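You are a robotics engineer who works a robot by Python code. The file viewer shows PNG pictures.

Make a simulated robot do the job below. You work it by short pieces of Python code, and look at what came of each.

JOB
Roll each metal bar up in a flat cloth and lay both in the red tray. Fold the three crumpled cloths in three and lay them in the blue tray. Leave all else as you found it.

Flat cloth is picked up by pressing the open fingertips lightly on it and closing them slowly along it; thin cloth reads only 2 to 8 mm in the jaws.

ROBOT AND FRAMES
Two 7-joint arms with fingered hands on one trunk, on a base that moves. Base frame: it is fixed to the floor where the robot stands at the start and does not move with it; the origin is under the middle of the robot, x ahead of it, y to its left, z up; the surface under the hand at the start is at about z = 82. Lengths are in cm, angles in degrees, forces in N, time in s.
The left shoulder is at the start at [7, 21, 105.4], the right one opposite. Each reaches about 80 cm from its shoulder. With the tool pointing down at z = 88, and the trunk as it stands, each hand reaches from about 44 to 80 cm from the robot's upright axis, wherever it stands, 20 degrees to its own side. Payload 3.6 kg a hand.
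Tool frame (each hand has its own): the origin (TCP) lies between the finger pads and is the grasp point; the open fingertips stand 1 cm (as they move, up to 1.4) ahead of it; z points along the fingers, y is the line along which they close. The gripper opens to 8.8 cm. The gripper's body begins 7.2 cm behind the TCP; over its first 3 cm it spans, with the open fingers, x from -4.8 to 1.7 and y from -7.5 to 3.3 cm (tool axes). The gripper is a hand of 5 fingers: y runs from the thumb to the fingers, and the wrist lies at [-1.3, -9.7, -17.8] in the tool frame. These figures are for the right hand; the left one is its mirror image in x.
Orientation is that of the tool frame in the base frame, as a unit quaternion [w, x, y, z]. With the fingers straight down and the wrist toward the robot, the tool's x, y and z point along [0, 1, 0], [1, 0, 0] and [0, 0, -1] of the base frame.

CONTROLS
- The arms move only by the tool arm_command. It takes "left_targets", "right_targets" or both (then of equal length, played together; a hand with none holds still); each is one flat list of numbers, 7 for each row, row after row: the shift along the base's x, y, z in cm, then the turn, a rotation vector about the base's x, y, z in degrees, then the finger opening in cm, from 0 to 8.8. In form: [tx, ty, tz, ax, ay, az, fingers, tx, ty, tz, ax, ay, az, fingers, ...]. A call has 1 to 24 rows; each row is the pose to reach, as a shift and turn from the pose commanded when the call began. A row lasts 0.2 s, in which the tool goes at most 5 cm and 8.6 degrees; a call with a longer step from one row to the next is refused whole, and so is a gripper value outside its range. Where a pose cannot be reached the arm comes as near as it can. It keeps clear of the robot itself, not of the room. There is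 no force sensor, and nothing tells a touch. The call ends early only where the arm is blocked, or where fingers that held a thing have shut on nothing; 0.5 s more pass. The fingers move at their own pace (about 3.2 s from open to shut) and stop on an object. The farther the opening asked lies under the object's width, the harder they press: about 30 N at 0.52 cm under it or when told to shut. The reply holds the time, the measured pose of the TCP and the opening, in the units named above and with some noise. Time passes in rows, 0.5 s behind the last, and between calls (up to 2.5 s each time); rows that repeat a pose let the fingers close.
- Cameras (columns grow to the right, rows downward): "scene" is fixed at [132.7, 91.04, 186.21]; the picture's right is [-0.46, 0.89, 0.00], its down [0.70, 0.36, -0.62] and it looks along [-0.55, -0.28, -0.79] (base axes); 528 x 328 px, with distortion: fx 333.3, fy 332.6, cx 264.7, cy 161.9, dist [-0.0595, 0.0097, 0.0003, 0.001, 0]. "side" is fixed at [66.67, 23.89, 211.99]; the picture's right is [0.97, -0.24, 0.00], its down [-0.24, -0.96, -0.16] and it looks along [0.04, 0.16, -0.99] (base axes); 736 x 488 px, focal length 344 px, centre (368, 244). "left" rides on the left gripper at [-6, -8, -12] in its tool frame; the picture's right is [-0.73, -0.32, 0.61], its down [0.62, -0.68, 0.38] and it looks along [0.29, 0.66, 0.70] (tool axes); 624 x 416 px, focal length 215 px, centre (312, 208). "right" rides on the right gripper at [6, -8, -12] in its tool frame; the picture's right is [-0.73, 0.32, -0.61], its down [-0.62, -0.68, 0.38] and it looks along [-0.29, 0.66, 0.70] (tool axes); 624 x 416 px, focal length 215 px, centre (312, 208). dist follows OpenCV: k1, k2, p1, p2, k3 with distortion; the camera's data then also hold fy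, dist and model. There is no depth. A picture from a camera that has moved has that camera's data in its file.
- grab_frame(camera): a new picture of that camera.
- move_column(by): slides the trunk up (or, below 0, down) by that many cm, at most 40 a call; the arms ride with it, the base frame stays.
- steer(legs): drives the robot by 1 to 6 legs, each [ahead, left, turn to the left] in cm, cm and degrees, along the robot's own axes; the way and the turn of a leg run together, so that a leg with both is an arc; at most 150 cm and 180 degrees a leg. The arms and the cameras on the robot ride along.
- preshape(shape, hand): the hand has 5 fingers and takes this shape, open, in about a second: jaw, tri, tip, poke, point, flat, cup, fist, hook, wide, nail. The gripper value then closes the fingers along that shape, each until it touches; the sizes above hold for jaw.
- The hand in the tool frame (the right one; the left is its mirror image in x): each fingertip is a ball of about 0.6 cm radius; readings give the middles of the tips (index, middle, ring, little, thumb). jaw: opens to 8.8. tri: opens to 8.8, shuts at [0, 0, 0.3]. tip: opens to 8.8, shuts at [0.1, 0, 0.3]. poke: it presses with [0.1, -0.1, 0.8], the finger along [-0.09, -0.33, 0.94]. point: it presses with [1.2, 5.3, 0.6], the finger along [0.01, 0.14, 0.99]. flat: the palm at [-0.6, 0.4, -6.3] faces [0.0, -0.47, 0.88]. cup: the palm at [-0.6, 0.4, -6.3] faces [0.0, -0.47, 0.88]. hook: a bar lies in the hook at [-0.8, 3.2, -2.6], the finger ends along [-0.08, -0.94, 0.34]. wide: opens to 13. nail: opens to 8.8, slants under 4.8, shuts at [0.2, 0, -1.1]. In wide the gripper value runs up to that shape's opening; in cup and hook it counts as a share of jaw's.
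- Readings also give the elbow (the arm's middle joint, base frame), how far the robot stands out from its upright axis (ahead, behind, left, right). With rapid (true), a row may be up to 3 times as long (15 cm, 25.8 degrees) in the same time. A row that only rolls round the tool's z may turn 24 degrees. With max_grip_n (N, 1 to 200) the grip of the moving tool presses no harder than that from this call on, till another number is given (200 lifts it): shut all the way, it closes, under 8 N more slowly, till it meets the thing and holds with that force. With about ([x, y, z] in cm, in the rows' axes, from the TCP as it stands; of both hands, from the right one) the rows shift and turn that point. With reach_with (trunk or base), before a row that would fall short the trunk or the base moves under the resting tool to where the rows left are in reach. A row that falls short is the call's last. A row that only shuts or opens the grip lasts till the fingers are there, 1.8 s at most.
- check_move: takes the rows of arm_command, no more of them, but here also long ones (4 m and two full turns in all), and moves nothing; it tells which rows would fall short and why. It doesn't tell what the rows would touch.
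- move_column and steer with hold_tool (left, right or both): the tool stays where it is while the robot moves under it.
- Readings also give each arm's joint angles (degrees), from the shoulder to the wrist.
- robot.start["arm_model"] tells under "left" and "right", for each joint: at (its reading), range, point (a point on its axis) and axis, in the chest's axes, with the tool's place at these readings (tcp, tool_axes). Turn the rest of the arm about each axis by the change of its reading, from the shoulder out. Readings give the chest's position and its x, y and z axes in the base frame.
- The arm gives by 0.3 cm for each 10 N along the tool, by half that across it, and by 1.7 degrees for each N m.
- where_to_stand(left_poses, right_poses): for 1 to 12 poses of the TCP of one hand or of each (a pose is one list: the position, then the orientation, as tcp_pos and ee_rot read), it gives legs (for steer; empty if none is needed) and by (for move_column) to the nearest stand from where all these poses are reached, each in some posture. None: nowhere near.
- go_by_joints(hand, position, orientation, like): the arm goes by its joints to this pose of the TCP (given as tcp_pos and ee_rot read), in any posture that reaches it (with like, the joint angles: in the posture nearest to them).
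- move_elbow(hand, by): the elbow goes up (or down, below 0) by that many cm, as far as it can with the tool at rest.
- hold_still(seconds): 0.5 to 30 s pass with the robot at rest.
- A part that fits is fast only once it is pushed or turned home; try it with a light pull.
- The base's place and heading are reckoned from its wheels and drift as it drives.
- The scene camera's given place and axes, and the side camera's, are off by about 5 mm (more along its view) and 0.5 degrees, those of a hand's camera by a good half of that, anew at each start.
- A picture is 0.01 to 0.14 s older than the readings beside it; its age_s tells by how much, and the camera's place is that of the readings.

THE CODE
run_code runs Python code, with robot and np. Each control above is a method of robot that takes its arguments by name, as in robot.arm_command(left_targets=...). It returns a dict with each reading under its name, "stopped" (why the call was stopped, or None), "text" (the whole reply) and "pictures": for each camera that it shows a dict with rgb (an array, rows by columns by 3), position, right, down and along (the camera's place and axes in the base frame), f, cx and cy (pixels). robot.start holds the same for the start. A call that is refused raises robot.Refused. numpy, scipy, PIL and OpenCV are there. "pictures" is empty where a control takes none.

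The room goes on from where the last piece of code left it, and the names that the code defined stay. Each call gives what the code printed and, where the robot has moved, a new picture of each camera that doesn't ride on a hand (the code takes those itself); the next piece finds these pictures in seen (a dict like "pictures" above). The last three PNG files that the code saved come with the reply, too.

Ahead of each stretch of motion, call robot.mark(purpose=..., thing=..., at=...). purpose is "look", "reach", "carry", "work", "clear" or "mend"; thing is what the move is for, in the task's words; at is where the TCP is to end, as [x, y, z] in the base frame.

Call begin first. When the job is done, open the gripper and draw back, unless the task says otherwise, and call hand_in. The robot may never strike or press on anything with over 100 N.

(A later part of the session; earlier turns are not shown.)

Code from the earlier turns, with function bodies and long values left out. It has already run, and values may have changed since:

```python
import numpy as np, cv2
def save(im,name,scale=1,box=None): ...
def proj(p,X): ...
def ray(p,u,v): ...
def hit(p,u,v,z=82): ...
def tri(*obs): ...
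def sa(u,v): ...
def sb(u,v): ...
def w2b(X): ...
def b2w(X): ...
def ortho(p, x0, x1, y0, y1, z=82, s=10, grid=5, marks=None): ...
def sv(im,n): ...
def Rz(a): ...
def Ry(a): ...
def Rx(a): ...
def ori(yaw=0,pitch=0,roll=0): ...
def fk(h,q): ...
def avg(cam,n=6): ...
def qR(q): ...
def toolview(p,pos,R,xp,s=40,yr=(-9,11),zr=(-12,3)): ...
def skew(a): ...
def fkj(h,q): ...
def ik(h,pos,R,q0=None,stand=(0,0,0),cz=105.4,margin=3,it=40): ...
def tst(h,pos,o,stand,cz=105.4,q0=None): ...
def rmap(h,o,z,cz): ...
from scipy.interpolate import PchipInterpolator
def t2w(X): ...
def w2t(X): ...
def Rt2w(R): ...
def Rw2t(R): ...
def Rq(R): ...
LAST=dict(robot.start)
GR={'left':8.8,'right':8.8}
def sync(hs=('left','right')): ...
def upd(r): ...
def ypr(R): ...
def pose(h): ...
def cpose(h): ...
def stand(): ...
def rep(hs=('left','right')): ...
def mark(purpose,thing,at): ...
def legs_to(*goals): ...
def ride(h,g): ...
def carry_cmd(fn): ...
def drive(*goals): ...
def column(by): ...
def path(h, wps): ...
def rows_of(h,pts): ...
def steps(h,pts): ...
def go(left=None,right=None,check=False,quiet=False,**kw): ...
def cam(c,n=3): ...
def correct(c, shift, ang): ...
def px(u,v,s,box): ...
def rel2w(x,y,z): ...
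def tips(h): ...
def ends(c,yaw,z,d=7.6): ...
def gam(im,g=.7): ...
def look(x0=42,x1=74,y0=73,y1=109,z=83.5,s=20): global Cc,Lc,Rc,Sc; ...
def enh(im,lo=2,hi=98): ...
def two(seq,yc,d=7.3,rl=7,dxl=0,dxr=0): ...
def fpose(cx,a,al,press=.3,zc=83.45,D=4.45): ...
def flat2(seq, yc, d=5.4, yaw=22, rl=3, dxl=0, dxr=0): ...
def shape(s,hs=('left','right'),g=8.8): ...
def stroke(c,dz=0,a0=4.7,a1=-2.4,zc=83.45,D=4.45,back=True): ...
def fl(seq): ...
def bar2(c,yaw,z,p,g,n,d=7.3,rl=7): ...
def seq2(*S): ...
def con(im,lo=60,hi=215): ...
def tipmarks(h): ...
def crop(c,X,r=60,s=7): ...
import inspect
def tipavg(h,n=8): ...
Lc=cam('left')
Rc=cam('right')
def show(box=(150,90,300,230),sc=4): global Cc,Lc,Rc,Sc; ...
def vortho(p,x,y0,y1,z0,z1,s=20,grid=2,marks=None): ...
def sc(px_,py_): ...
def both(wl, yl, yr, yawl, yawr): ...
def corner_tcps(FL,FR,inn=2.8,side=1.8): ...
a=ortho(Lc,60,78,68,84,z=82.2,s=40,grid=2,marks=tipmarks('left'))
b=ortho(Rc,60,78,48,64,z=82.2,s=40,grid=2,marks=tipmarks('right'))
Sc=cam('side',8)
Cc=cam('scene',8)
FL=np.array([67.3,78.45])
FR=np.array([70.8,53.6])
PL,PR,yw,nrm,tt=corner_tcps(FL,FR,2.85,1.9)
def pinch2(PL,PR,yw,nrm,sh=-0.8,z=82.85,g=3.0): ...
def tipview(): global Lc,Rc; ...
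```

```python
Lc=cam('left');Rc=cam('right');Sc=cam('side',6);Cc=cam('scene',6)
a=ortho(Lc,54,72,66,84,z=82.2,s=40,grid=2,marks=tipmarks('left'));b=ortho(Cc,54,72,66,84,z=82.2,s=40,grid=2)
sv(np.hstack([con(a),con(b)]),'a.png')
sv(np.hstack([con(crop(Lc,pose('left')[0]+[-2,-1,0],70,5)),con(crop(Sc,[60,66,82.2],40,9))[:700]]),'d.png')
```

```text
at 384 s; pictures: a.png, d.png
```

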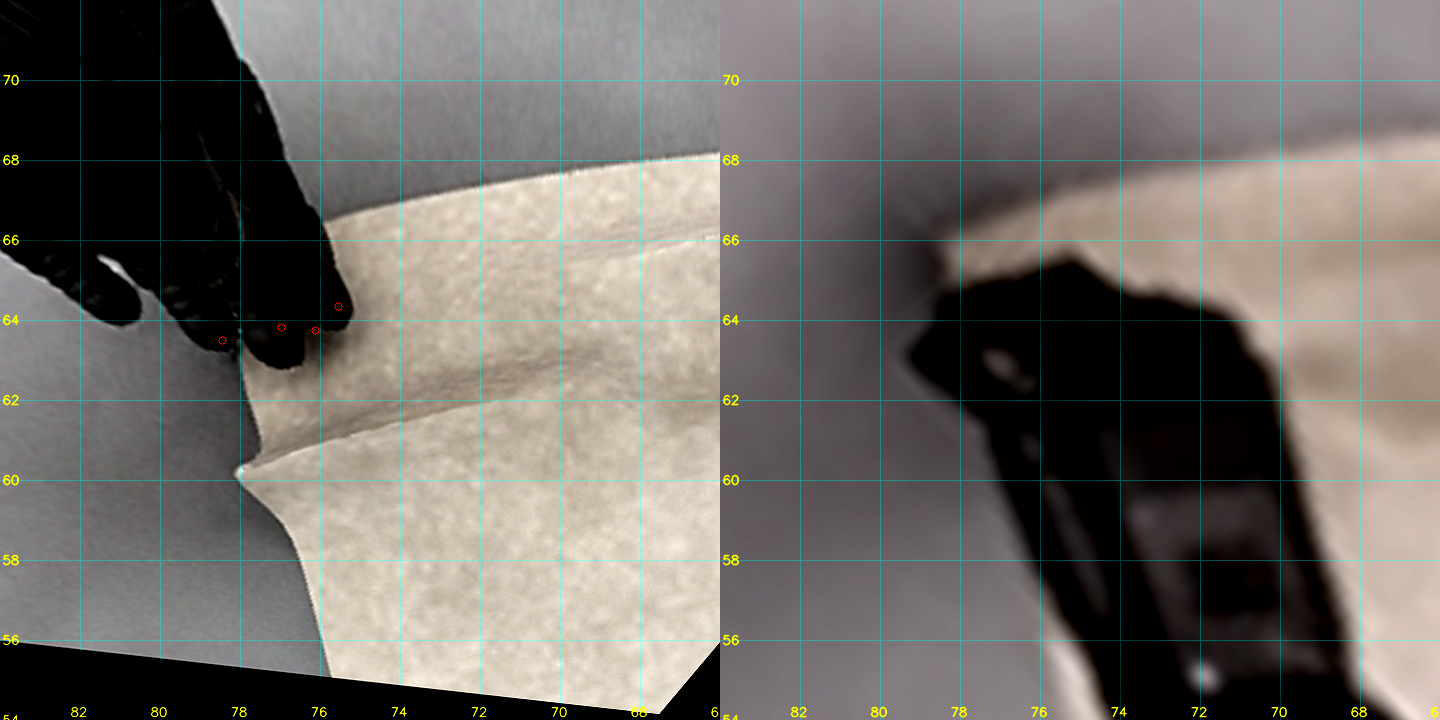

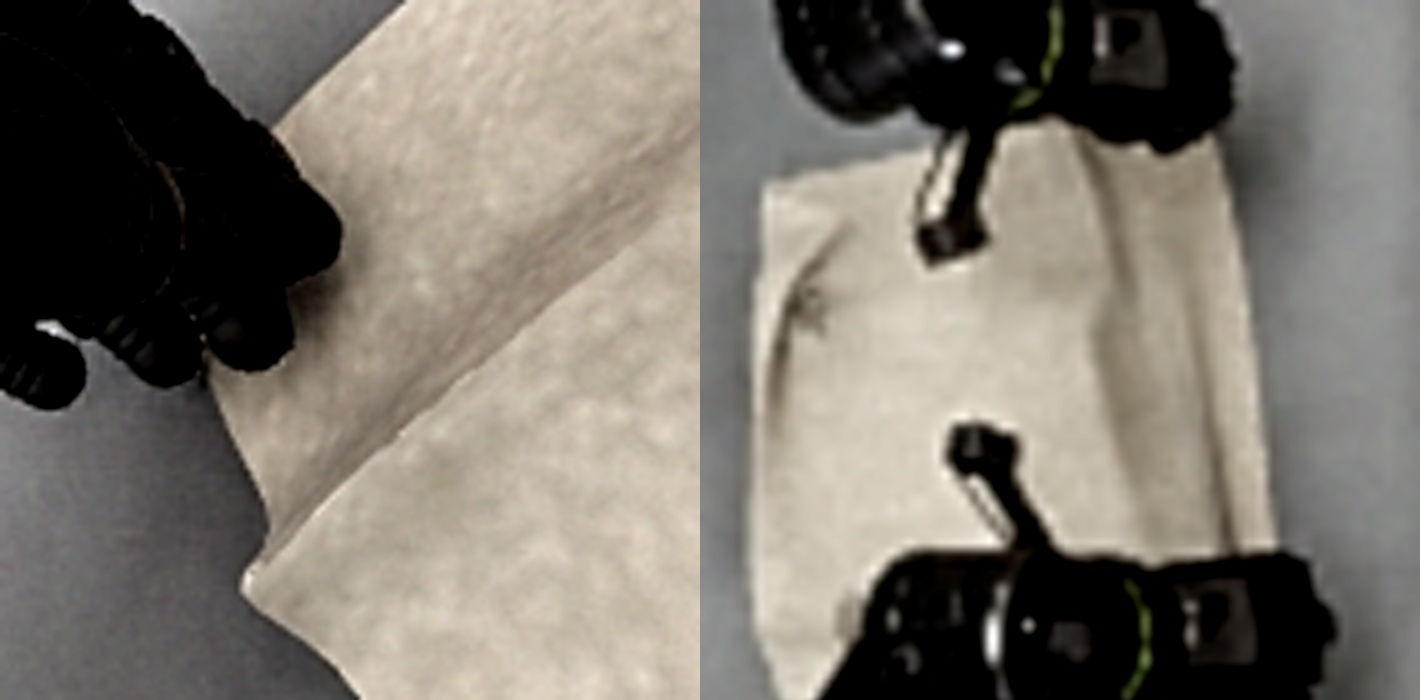

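```python
mark('mend','white cloth, left far corner',[64.6,76.2,84])
go(left=[((65.2,76.2,82.9),None,0,2),((65.0,76.2,84.2),(8,3.4),0.8,2),((64.5,76.2,84.2),None,3.4,4)])
Lc=cam('left')
a=ortho(Lc,54,72,66,84,z=82.2,s=40,grid=2,marks=tipmarks('left'))
sv(np.hstack([con(a),cv2.resize(crop(Lc,pose('left')[0]+[-1,-1,-1],70,5),(720,720))]),'a.png');print(LAST['left_fingertips'])
```

```text
!! time_s: 385.1
left_tcp_pos: [81.85, 59.16, 83.01]
left_ee_rot: [0.014, 0.741, 0.672, 0.013]
left_grip_width: 0.0
left_shape: jaw
left_fingertips: [[-0.25, 0.14, 0.39], [0.77, -0.79, -0.09], [2.44, -0.14, 0.07], [3.54, -0.05, -0.97], [0.23, 0.42, 0.09]]
left_joint angles: [93.0, 40.3, -114.8, 94.5, 47.3, -54.9, 83.9]
left_elbow: [58.4, 85.1, 111.9]
right_tcp_pos: [78.94, 38.22, 82.97]
right_ee_rot: [0.014, 0.739, 0.673, 0.013]
right_grip_width: 0.8
right_shape: jaw
right_fingertips: [[0.51, 1.03, 0.31], [-1.05, 0.99, 0.28], [-2.33, 0.52, -0.05], [-3.48, 0.64, -0.98], [0.1, -0.36, -0.04]]
right_joint angles: [95.0, 13.9, -119.7, 77.9, 57.9, -45.6, 77.9]
right_elbow: [47.9, 21.0, 113.0]
left joints allow a turn about the tool's z of: [30.0, -80.0]
trunk travel left (down, up): [-65.4, 28.6]
robot x, y, heading: [17.91, 55.17, -13.7]
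stands out: [68.0, 27.0, 46.0, 34.0]
chest position: [18.18, 55.2, 111.76]
chest axes: [[0.9702, -0.2421, -0.0028], [0.2421, 0.9702, -0.0006], [0.0029, -0.0001, 1.0]]
stopped in row 2 (left hand): the held thing left the tool; the commanded pose is now the measured one
left [64.91 76.08 83.01] [8.  2.2 0. ] g 0.0 dev [ 0.41 -0.12 -1.19] q [  93   40 -115   94   47  -55   84]
right [67.01 55.04 82.97] [8.2 2.2 0. ] g 0.8 dev [0.09 0.07 0.12] q [  95   14 -120   78   58  -46   78]
t 385.1 stand [ 3.7 57.2 -0.1] cz 111.76 stopped stopped in row 2 (left hand): the held thing left the tool; the commanded pose is now the measured one
Traceback (most recent call last):
  File "code101", line 2, in <module>
    go(left=[((65.2,76.2,82.9),None,0,2),((65.0,76.2,84.2),(8,3.4),0.8,2),((64.5,76.2,84.2),None,3.4,4)])
    ~~^^^^^^^^^^^^^^^^^^^^^^^^^^^^^^^^^^^^^^^^^^^^^^^^^^^^^^^^^^^^^^^^^^^^^^^^^^^^^^^^^^^^^^^^^^^^^^^^^^^
  File "code9", line 82, in go
    print('!!',r['text']);rep();sync(list(PT));raise RuntimeError('stopped')
                                               ^^^^^^^^^^^^^^^^^^^^^^^^^^^^^
RuntimeError: stopped
at 385 s; pictures: scene, side
```

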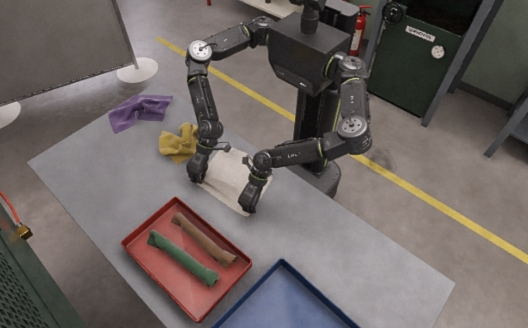

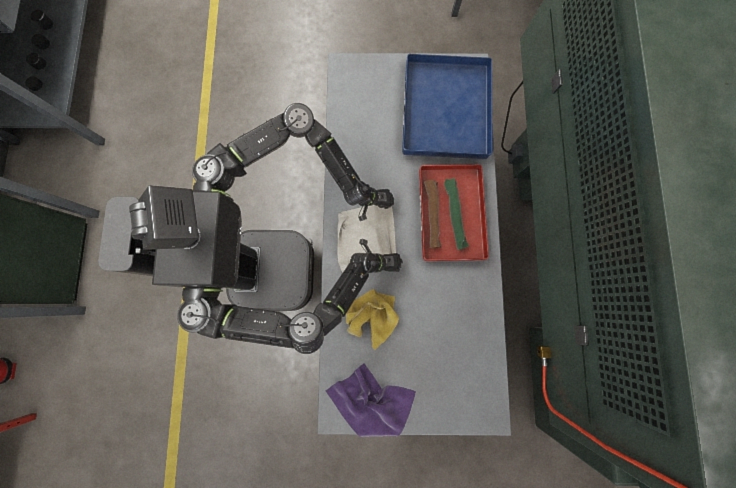

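```python
GR['left']=0
go(left=[((64.9,76.2,84.2),(8,3.4),1.2,2),((64.3,76.2,84.2),None,3.4,5)])
Lc=cam('left')
a=ortho(Lc,54,72,66,84,z=82.2,s=40,grid=2,marks=tipmarks('left'))
sv(np.hstack([con(a),cv2.resize(crop(Lc,pose('left')[0]+[-1,-1,-1],70,5),(720,720))]),'a.png');print(LAST['left_fingertips'])
```

```text
left [64.34 76.24 84.2 ] [8.  3.4 0.2] g 3.04 dev [0.04 0.04 0.  ] q [  94   42 -114   98   46  -57   85]
right [67.01 55.02 82.97] [ 8.2  2.2 -0.1] g 0.79 dev [0.09 0.05 0.12] q [  95   14 -120   78   58  -46   78]
t 389.7 stand [ 3.7 57.2 -0.1] cz 111.76 stopped None
[[-0.48, 2.32, 0.37], [0.95, 2.26, 0.33], [2.46, 2.33, -0.02], [3.54, 2.41, -1.03], [0.08, -2.31, 0.34]]
at 390 s; pictures: scene, side, a.png
```

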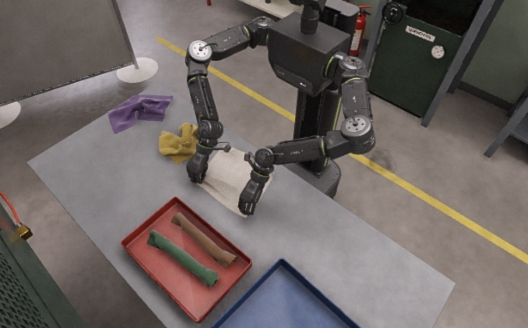

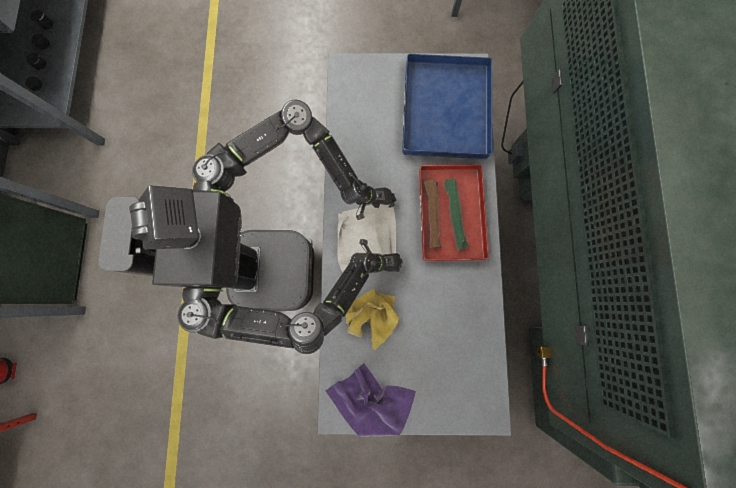

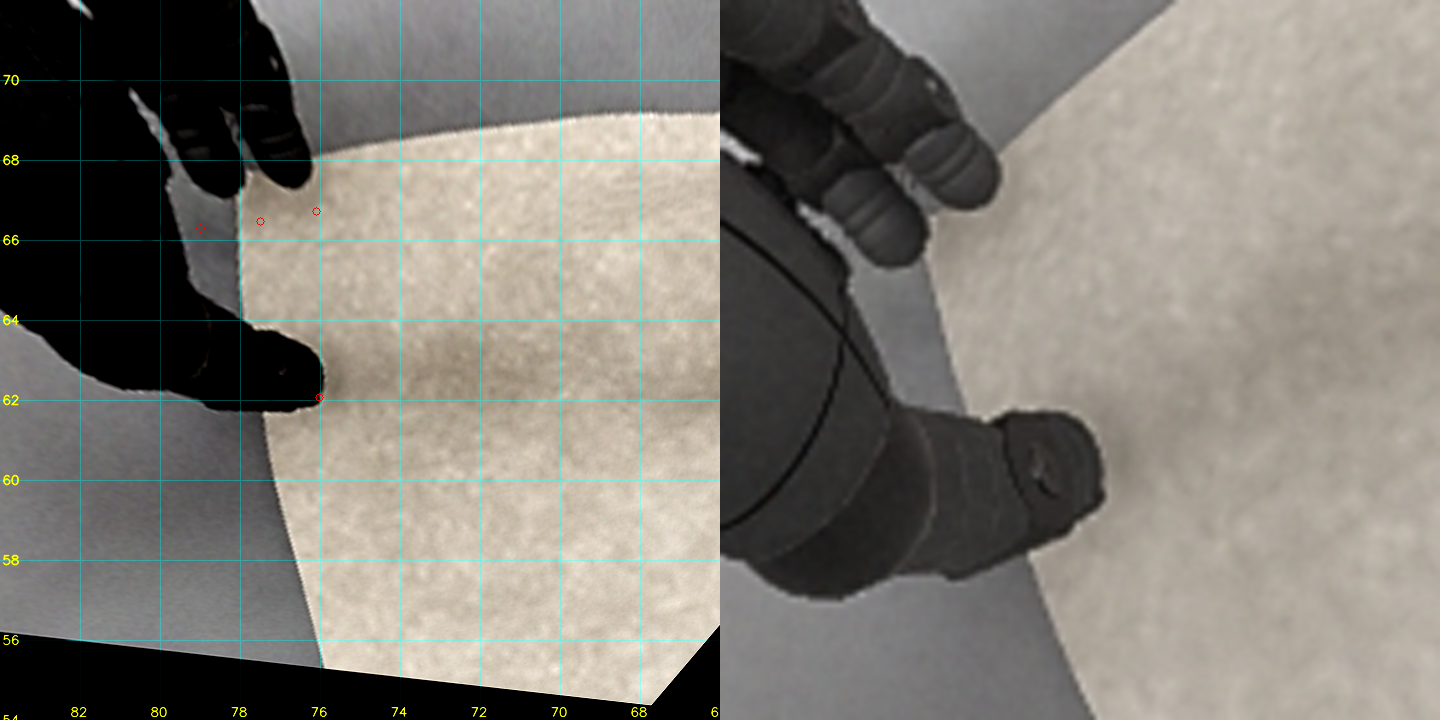

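```python
mark('reach','white cloth, left far corner',[64.7,75.9,82.7])
go(left=[((64.9,75.9,83.6),(9,3.7),3.3,1),((64.9,75.9,82.62),None,None,2),((64.75,75.9,82.62),(9,2.9),1.8,5),((64.6,75.9,82.75),(9,2.9),0,5),(None,None,0,1)],max_grip_n=12)
print(LAST['left_fingertips']);tipview()
```

```text
left [64.67 75.86 83.11] [ 8.9  3.3 -0.1] g 0.0 dev [ 0.07 -0.04  0.36] q [  92   41 -114   96   45  -56   86]
right [67.   55.02 82.98] [8.2 2.2 0. ] g 0.8 dev [0.08 0.05 0.13] q [  95   14 -120   78   58  -46   78]
t 394.3 stand [ 3.7 57.2 -0.1] cz 111.76 stopped None
[[-0.45, 0.37, 0.41], [0.9, 0.04, 0.41], [2.39, -0.1, -0.02], [3.54, 0.05, -1.01], [0.08, -0.11, 0.3]]
at 395 s; pictures: scene, side, d.png, b.png
```

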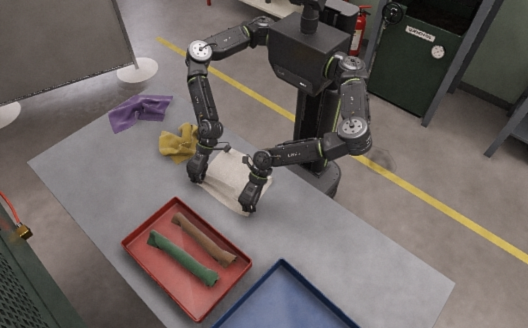

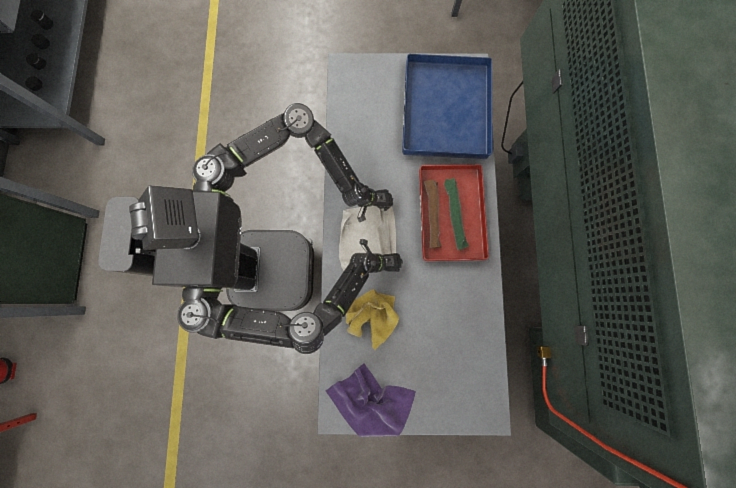

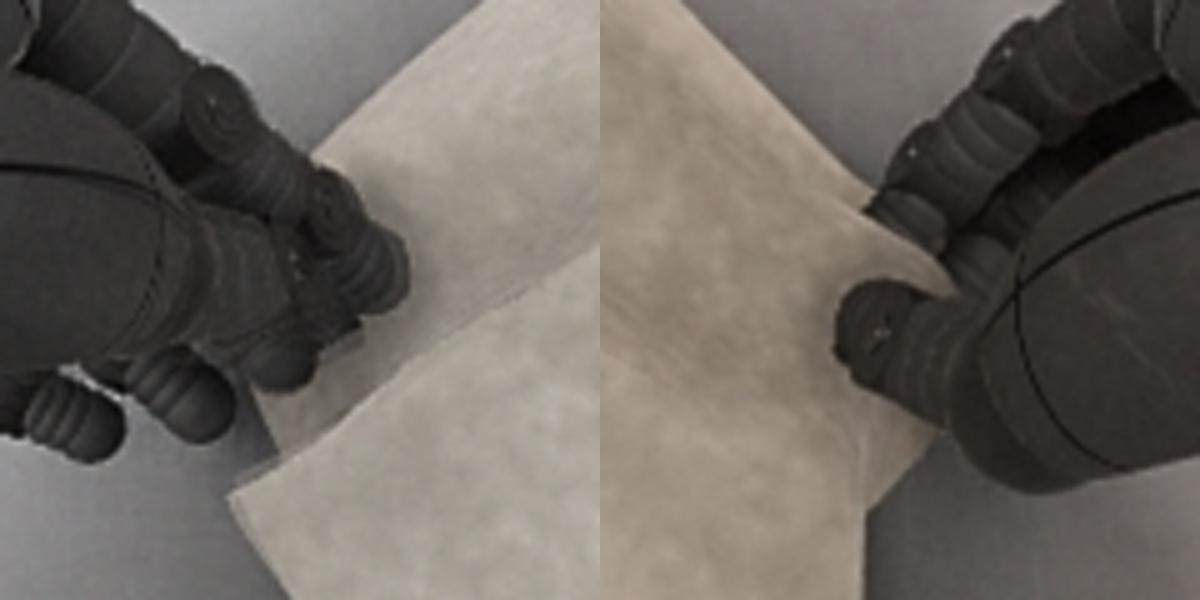

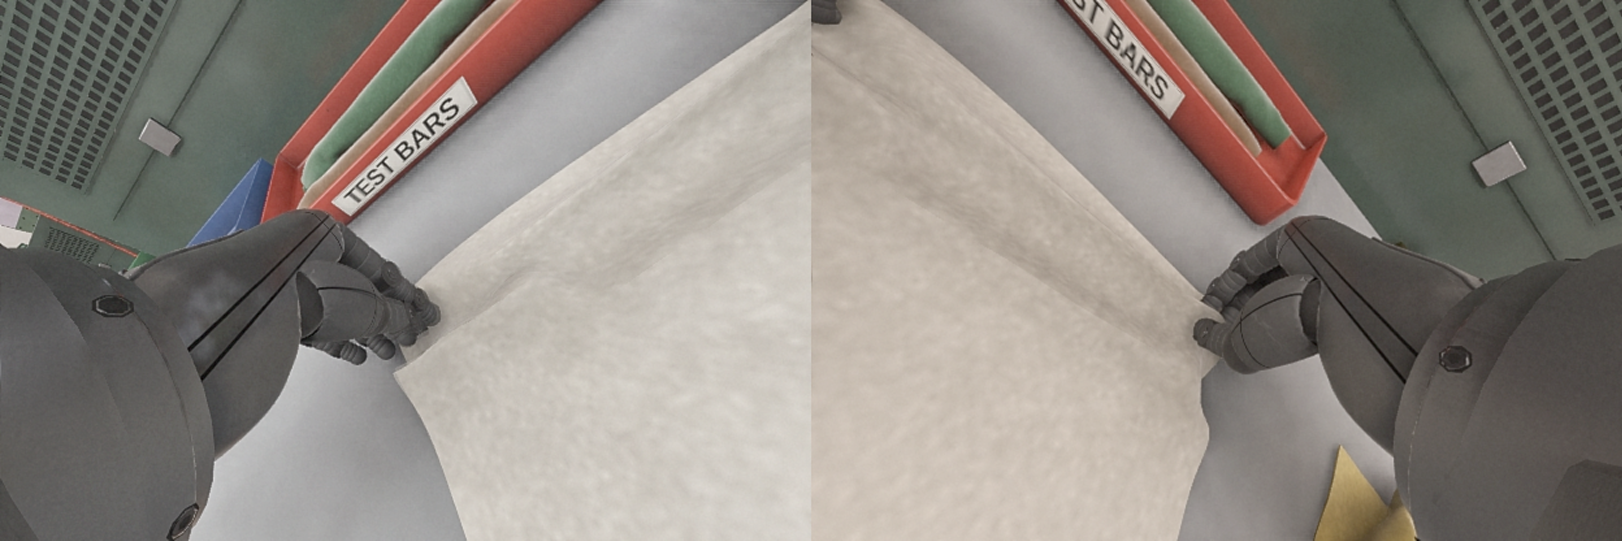

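```python
mark('mend','white cloth, left far corner',[66,76,84])
try: go(left=[((64.8,75.9,84.2),(9,1.5),1.4,2),((66.0,76.0,84.2),(8,0.8),4.0,6)])
except RuntimeError as e: print(e)
Lc=cam('left')
a=ortho(Lc,54,72,66,84,z=82.2,s=40,grid=2,marks=tipmarks('left'))
sv(np.hstack([con(a),cv2.resize(crop(Lc,pose('left')[0]+[-1,-1,-1],70,5),(720,720))]),'a.png');print(LAST['left_fingertips'])
```

```text
left [66.05 76.04 84.17] [ 8.   0.9 -0. ] g 3.89 dev [ 0.05  0.04 -0.03] q [  94   39 -114   91   52  -55   80]
right [67.05 55.04 82.98] [ 8.2  2.2 -0.1] g 0.8 dev [0.13 0.07 0.13] q [  94   14 -119   78   57  -46   78]
t 396.7 stand [ 3.7 57.2 -0.1] cz 111.97 stopped None
[[-0.49, 2.52, 0.31], [1.01, 2.65, 0.24], [2.28, 2.57, 0.0], [3.59, 2.73, -0.99], [0.02, -2.6, 0.33]]
at 397 s; pictures: scene, side, a.png
```

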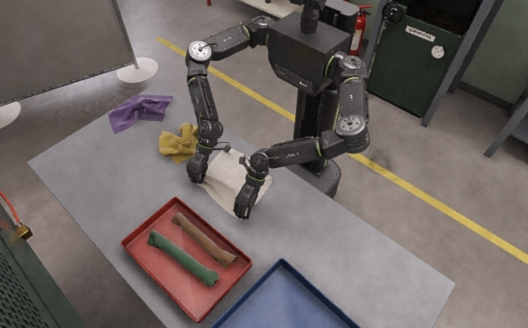

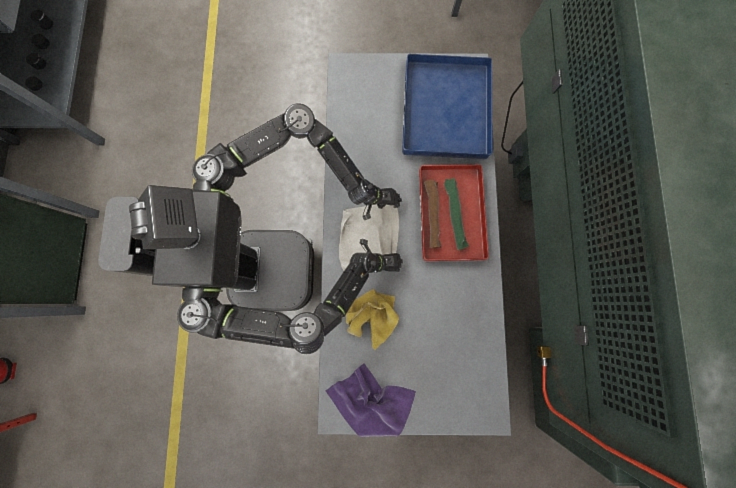

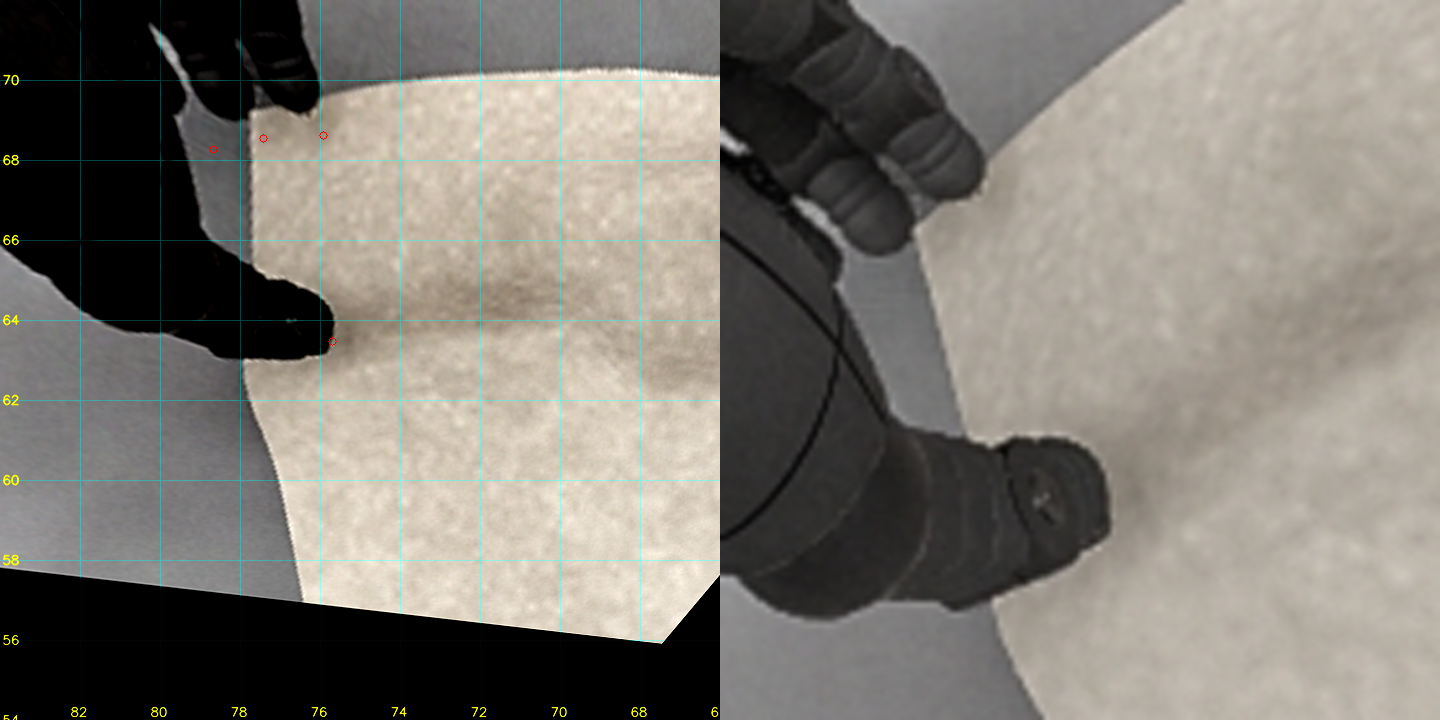

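```python
mark('reach','white cloth, left far corner',[67.5,75.7,82.8])
go(left=[((67.55,75.7,83.8),(10,0.8),None,2),((67.55,75.7,82.8),None,None,2),((67.55,75.7,82.8),None,2.5,8)],max_grip_n=12)
Lc=cam('left')
a=ortho(Lc,56,74,66,84,z=82.2,s=40,grid=2,marks=tipmarks('left'))
sv(np.hstack([con(a),cv2.resize(crop(Lc,pose('left')[0]+[-1,-1,-1],70,5),(720,720))]),'a.png');print(LAST['left_fingertips'],tips('left')[:,2])
```

```text
left [67.67 75.71 83.08] [10.3  0.7 -0.1] g 2.51 dev [0.12 0.01 0.28] q [  92   36 -113   85   53  -54   80]
right [67.02 55.01 82.98] [ 8.2  2.2 -0.1] g 0.8 dev [0.09 0.04 0.13] q [  94   14 -119   78   57  -46   78]
t 400.7 stand [ 3.7 57.2 -0.1] cz 111.98 stopped None
[[-0.53, 1.92, 0.47], [0.99, 1.74, 0.24], [2.3, 1.93, -0.03], [3.6, 2.02, -0.95], [0.04, -1.76, 0.19]] [82.63510816 82.86120272 83.13223783 84.05195317 82.86750098]
at 401 s; pictures: scene, side, a.png
```

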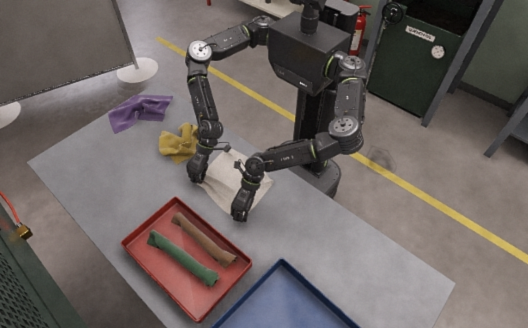

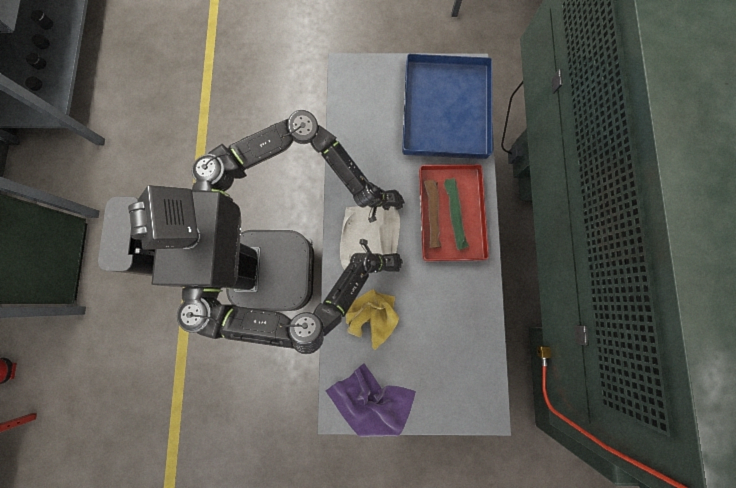

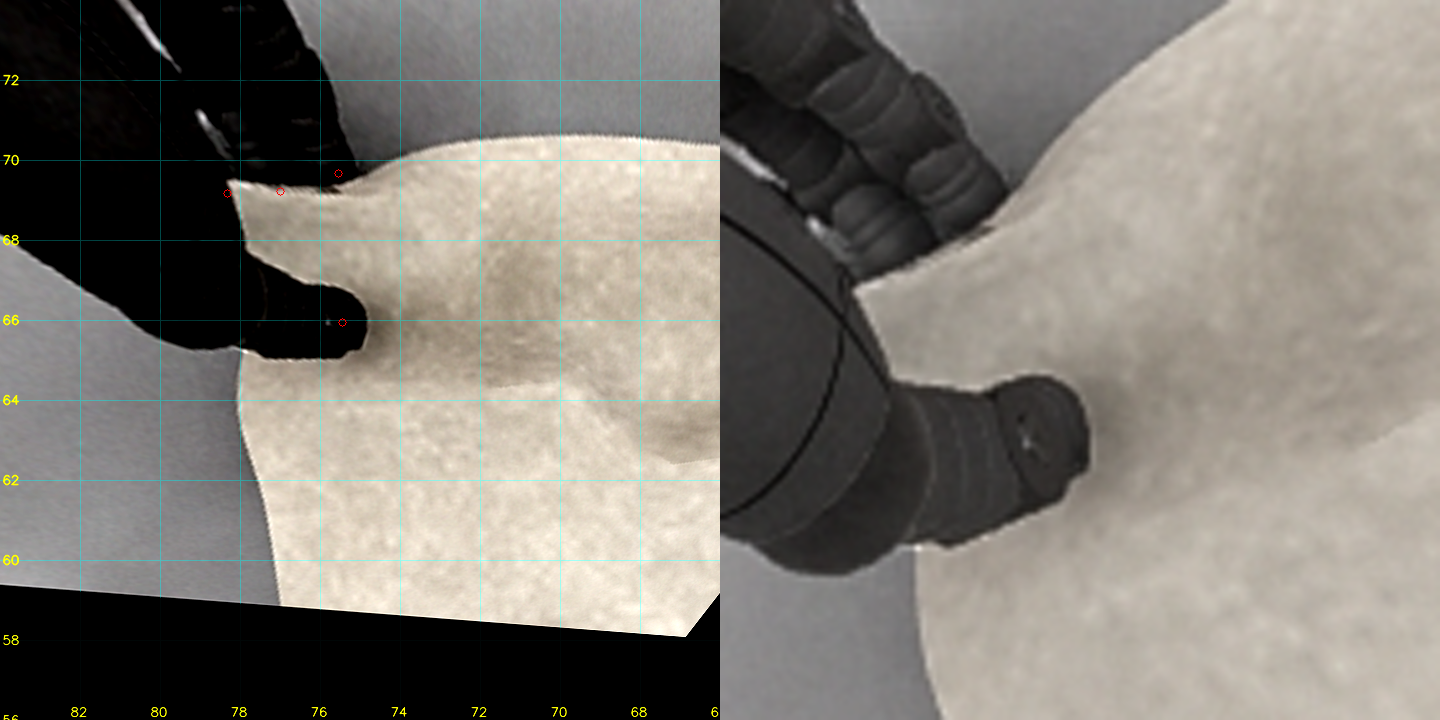

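```python
go(left=[((67.5,75.7,82.85),(10,1.2),0,8),(None,None,0,1)],max_grip_n=12)
print(LAST['left_fingertips']);tipview()
```

```text
left [67.56 75.71 82.97] [10.2  1.4 -0. ] g 0.6 dev [0.06 0.01 0.12] q [  91   36 -113   86   51  -54   81]
right [67.03 55.02 82.98] [ 8.2  2.2 -0.1] g 0.8 dev [0.1  0.04 0.13] q [  94   14 -119   78   57  -46   78]
t 403.1 stand [ 3.7 57.2 -0.1] cz 111.98 stopped None
[[-0.51, 0.81, 0.25], [0.93, 0.73, 0.21], [2.27, 0.42, -0.02], [3.54, 0.52, -1.03], [-0.08, -0.35, -0.01]]
at 403 s; pictures: scene, side, d.png, b.png
```

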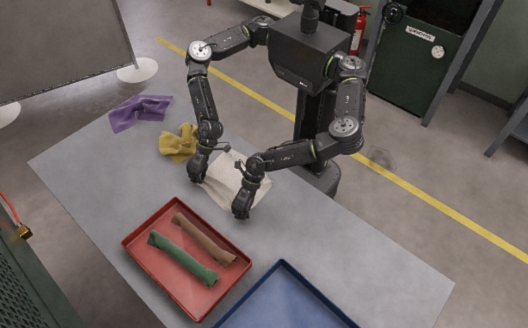

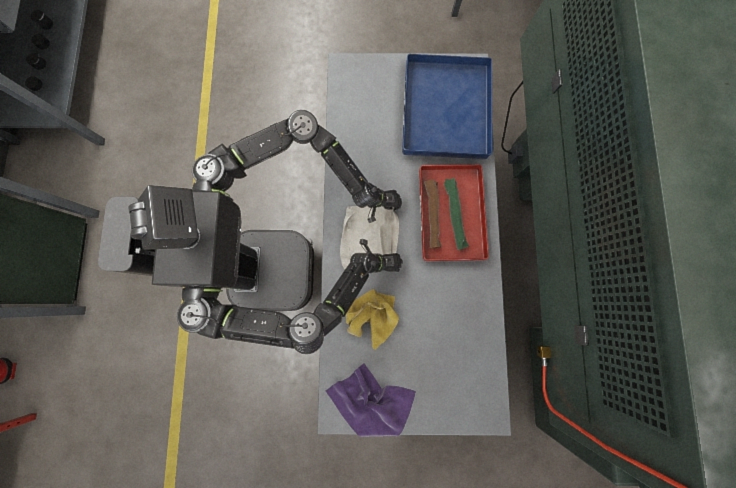

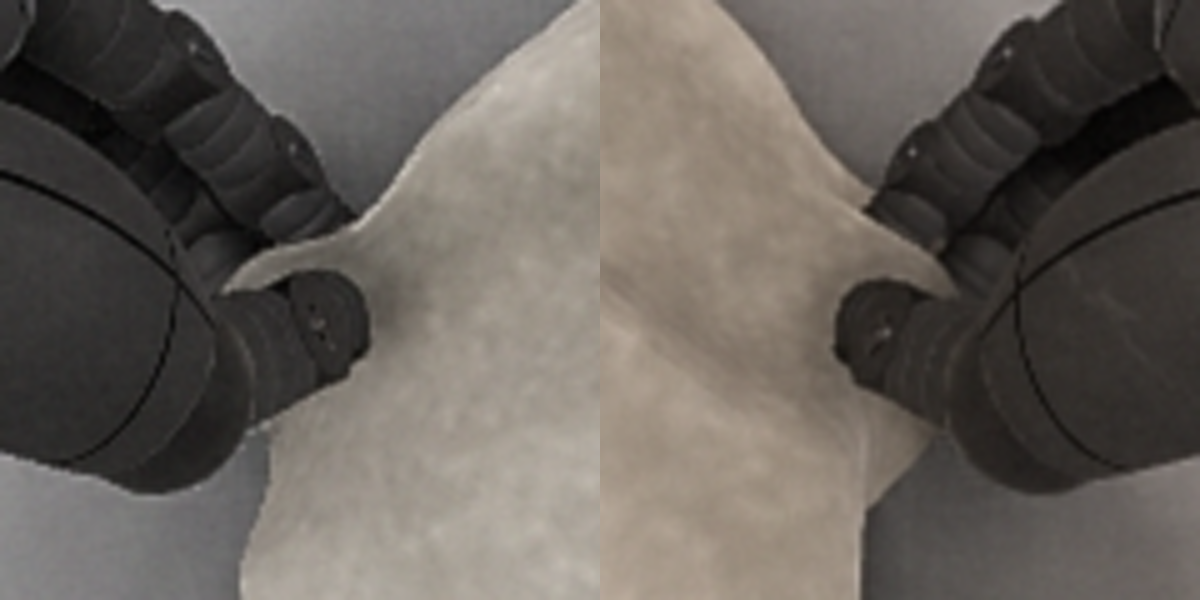

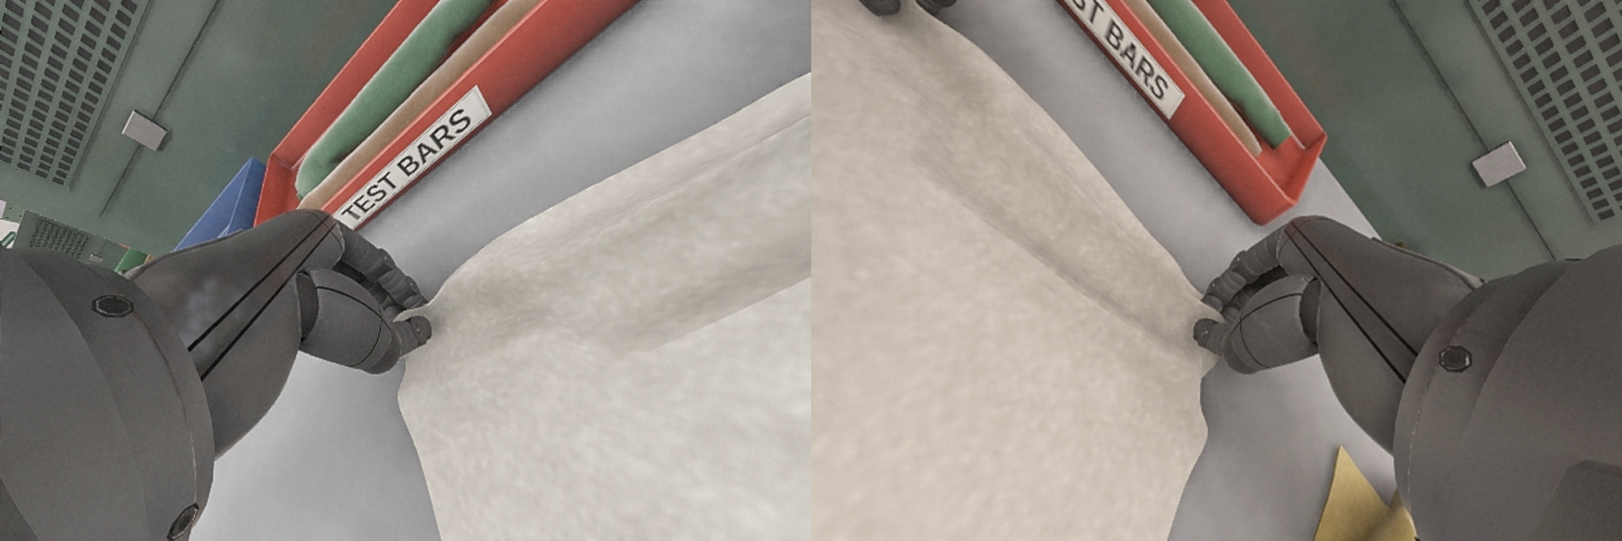

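```python
Sc=cam('side',6);Cc=cam('scene',6)
sv(np.hstack([ortho(Sc,66,112,92,146,z=82.3,s=13,grid=5),ortho(Sc,66,112,92,146,z=87,s=13,grid=5)]),'a.png')
sv(np.hstack([ortho(Cc,66,112,92,146,z=82.3,s=13,grid=5),ortho(Cc,66,112,92,146,z=87,s=13,grid=5)]),'c.png')
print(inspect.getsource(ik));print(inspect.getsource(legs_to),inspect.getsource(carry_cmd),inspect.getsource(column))
```

```text
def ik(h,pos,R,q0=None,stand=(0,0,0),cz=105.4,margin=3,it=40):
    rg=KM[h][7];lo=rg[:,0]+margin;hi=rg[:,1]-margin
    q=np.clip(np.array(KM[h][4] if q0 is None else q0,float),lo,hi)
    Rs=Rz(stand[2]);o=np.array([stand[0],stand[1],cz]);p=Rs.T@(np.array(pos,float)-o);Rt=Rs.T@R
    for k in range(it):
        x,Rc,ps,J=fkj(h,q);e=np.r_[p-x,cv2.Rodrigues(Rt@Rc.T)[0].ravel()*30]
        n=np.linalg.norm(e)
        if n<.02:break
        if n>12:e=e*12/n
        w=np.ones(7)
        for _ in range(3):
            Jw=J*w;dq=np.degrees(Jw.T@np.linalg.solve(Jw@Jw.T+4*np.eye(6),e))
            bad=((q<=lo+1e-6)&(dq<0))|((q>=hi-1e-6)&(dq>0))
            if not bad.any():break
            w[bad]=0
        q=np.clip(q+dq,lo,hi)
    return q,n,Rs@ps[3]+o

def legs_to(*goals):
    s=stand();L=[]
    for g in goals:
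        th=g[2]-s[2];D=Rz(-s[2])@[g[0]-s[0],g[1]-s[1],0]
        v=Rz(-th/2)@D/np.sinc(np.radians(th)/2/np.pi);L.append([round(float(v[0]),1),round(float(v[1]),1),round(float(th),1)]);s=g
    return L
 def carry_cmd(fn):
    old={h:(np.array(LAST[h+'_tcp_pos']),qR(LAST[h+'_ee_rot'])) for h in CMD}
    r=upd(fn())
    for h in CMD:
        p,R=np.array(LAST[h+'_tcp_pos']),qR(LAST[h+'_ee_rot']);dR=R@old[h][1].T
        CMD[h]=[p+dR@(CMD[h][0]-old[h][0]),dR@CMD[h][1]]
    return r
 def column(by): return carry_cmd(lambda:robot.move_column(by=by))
at 403 s; pictures: a.png, c.png
```

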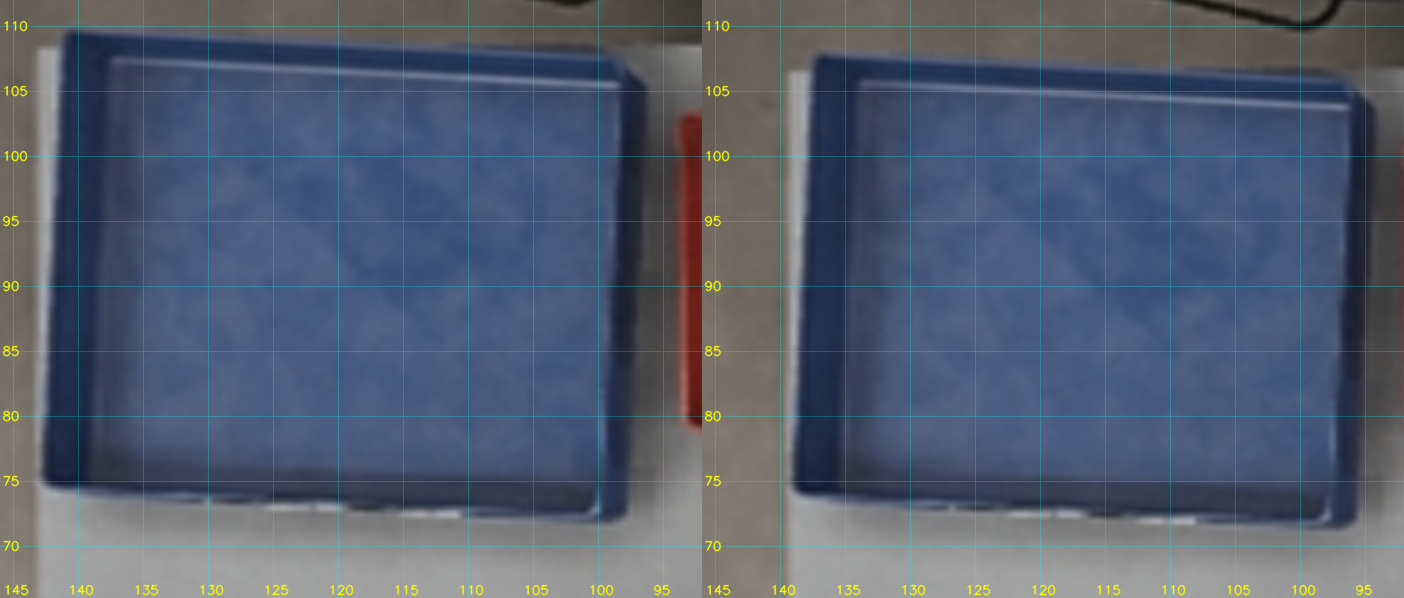

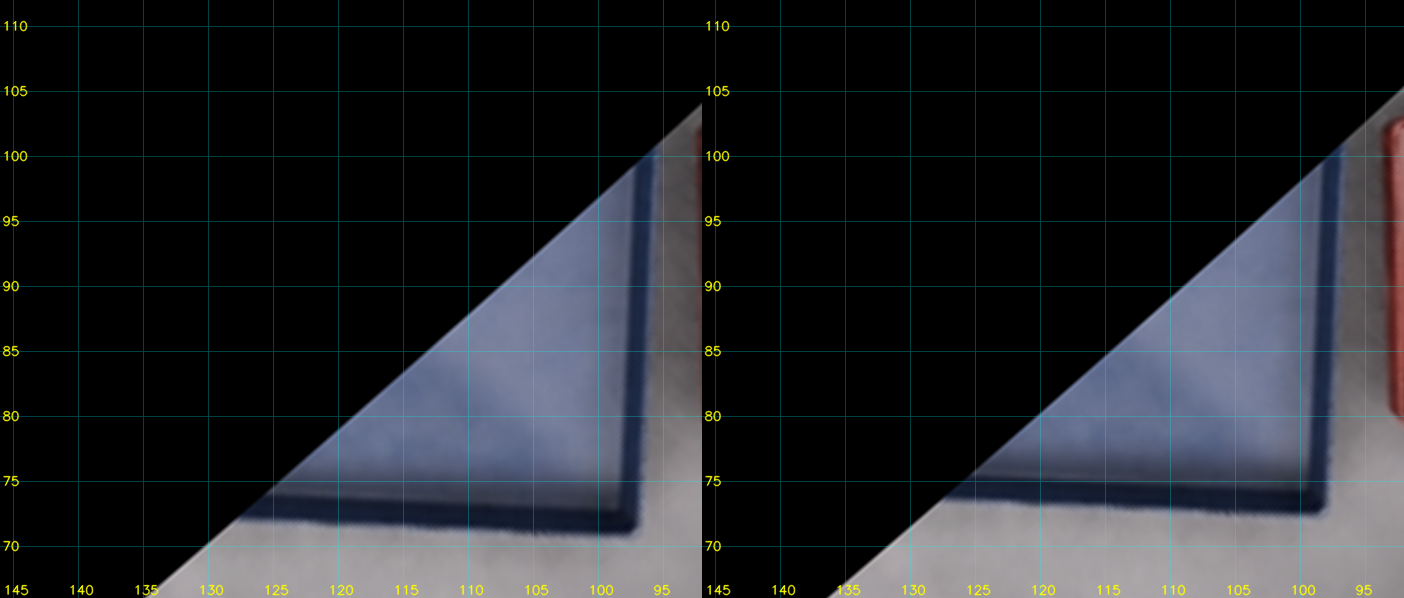

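```python
def sim2d(way,Lp=21.4,Lg=1.1,mu=0.4,N=36,th=0.3,dt=4e-4,snap=None):
    # way: list of (t,x,z) for the pinch, floor z=0; returns snapshots
    g=981.;ds=Lp/N;B=g*Lg**3
    T=[w[0] for w in way];f=PchipInterpolator(T,np.array([w[1:] for w in way]))
    p=np.stack([np.full(N+1,way[0][1]),way[0][2]-Lp+ds*np.arange(N+1)],1);p[:3,0]+=[.15,.07,.02];v=np.zeros_like(p)
    out=[];n=int(T[-1]/dt);I,J=np.triu_indices(N+1,3);ks=2.0*(ds/dt)**2*0.12/ds**2
    H=f(np.arange(n)*dt);tn=list(T[1:])
    for k in range(n):
        d=p[1:]-p[:-1];l=np.linalg.norm(d,axis=1)[:,None];t=d/l
        a=np.zeros_like(p);a[:,1]-=g
        fs=(ks*(l-ds)+ks*dt*1.0*((v[1:]-v[:-1])*t).sum(1)[:,None])*t;a[:-1]+=fs;a[1:]-=fs
        c=(p[2:]-2*p[1:-1]+p[:-2])*B/ds**4;a[2:]-=c;a[1:-1]+=2*c;a[:-2]-=c
        if k%10==0:
            D=np.linalg.norm(p[I]-p[J],axis=1);m=D<ds*1.6;Ii,Jj=I[m],J[m]
        if len(Ii):
            e=p[Ii]-p[Jj];D=np.linalg.norm(e,axis=1)[:,None];pen=np.maximum(0,ds*.9-D);nn=e/D;fn=pen*3e4
            rv=v[Ii]-v[Jj];tv=rv-(rv*nn).sum(1)[:,None]*nn;ft=-tv/np.maximum(np.linalg.norm(tv,axis=1)[:,None],2.)*fn*.5
            np.add.at(a,Ii,fn*nn+ft);np.add.at(a,Jj,-fn*nn-ft)
        v+=dt*(a-12*v)
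        m=(p[:,1]+dt*v[:,1])<0;jn=np.where(m,-(p[:,1]/dt+v[:,1]),0);v[:,1]+=jn;v[:,0]-=np.sign(v[:,0])*np.minimum(abs(v[:,0]),mu*jn)
        p+=dt*v;p[-1]=H[k];v[-1]=0
        if tn and k*dt>=tn[0]-2*dt: out.append(p.copy());tn.pop(0)
    return out
def plot2d(outs,s=22):
    ims=[]
    for out in outs:
        im=np.full((26*s,20*s,3),255,np.uint8)
        for x in range(-14,6): cv2.line(im,((x+14)*s,0),((x+14)*s,26*s),(225,225,225) if x%5 else (170,170,170),1)
        for i,p in enumerate(out):
            q=np.stack([(p[:,0]+14)*s,(25-p[:,1])*s],1).astype(np.int32);cv2.polylines(im,[q],False,(200,0,0) if i==len(out)-1 else (60,60+25*i,220),2 if i==len(out)-1 else 1,cv2.LINE_AA)
        ims.append(im)
    sv(np.hstack(ims),'a.png')
def folds(p,Lp=21.4):
    N=len(p)-1;i=int(np.argmin(p[:N*2//3,0]));j=i+int(np.argmax(p[i:,0]));return 'edge %.1f | fold1 s %.1f x %.1f | fold2 s %.1f x %.1f | end %.1f'%(p[0,0],i*Lp/N,p[i,0],j*Lp/N,p[j,0],p[-1,0])
import time;t0=time.time();outs=[]
for Lg in (0.8,1.1,1.5):
    way=[(0,0.5,22.5),(0.4,0,21.4),(1.6,-8,13.9),(2.8,0,5.8),(3.8,-4.2,2.0),(4.2,-4.2,2.0)]
    o=sim2d(way,Lg=Lg);outs.append(o);print(Lg,folds(o[-1]),round(time.time()-t0,1))
plot2d(outs)
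```

```text
0.8 edge 0.5 | fold1 s 9.5 x -8.7 | fold2 s 17.2 x -1.0 | end -4.2 0.6
1.1 edge 0.5 | fold1 s 9.5 x -8.7 | fold2 s 17.8 x -0.9 | end -4.2 1.2
1.5 edge 0.5 | fold1 s 8.9 x -8.2 | fold2 s 17.2 x -0.6 | end -4.2 1.7
at 403 s; pictures: a.png
```

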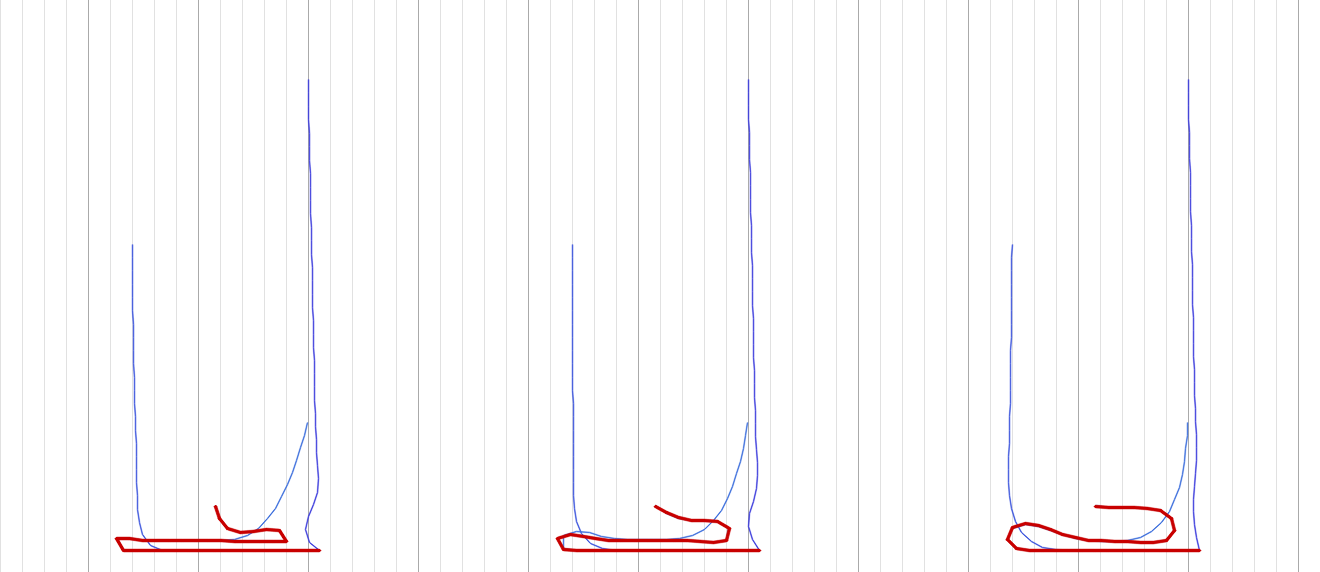

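```python
outs=[]
for Lg in (0.8,1.1,1.5):
    way=[(0,1.0,22.5),(0.4,0,21.6),(1.6,-7.0,14.9),(2.8,1.3,6.6),(3.8,-3.6,1.9),(4.2,-3.6,1.9)]
    o=sim2d(way,Lg=Lg,N=48,dt=2.5e-4);outs.append(o);print(Lg,folds(o[-1]))
plot2d(outs)
st=(27,104,3)
for cz in (111.9,118,124):
  for h,y,yaw in(('left',126,0),('right',105.3,0)):
    q=np.array(LAST[h+'_joint angles']);s=''
    for x,z,pt in((83,112,12),(104,105,30),(97,97,28),(105,89,32),(100,84.2,28)):
        q,n,el=ik(h,(x,y,z),ori(yaw-3,pt),q,st,cz);s+=' %.1f(el %d)'%(n,q[3])
    print(cz,h,s,q.round())
```

```text
0.8 edge 0.8 | fold1 s 8.5 x -7.4 | fold2 s 16.5 x 0.6 | end -3.6
1.1 edge 0.8 | fold1 s 8.0 x -7.1 | fold2 s 16.5 x 0.7 | end -3.6
1.5 edge 0.8 | fold1 s 8.0 x -6.9 | fold2 s 16.5 x 0.8 | end -3.6
111.9 left  0.0(el 106) 0.0(el 61) 0.0(el 85) 0.0(el 51) 0.0(el 66) [  79.   32. -104.   66.   12.  -28.   89.]
111.9 right  0.0(el 97) 0.0(el 51) 0.0(el 77) 0.0(el 39) 0.0(el 56) [  88.    2. -125.   57.   28.  -49.  109.]
118 left  0.0(el 111) 0.0(el 61) 0.0(el 82) 0.0(el 40) 0.0(el 56) [ 69.  27. -98.  56.   1. -23.  94.]
118 right  0.0(el 102) 0.0(el 52) 0.0(el 74) 0.0(el 20) 0.0(el 44) [  79.   -2. -127.   45.   23.  -45.  113.]
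124 left  0.0(el 113) 0.0(el 59) 0.0(el 77) 0.3(el 12) 0.0(el 39) [ 59.  20. -87.  40. -16. -15. 100.]
124 right  0.0(el 104) 0.0(el 49) 0.0(el 68) 2.6(el 5) 0.1(el 11) [  64.  -15. -144.   11.   36.  -29.  112.]
at 403 s; pictures: a.png
```

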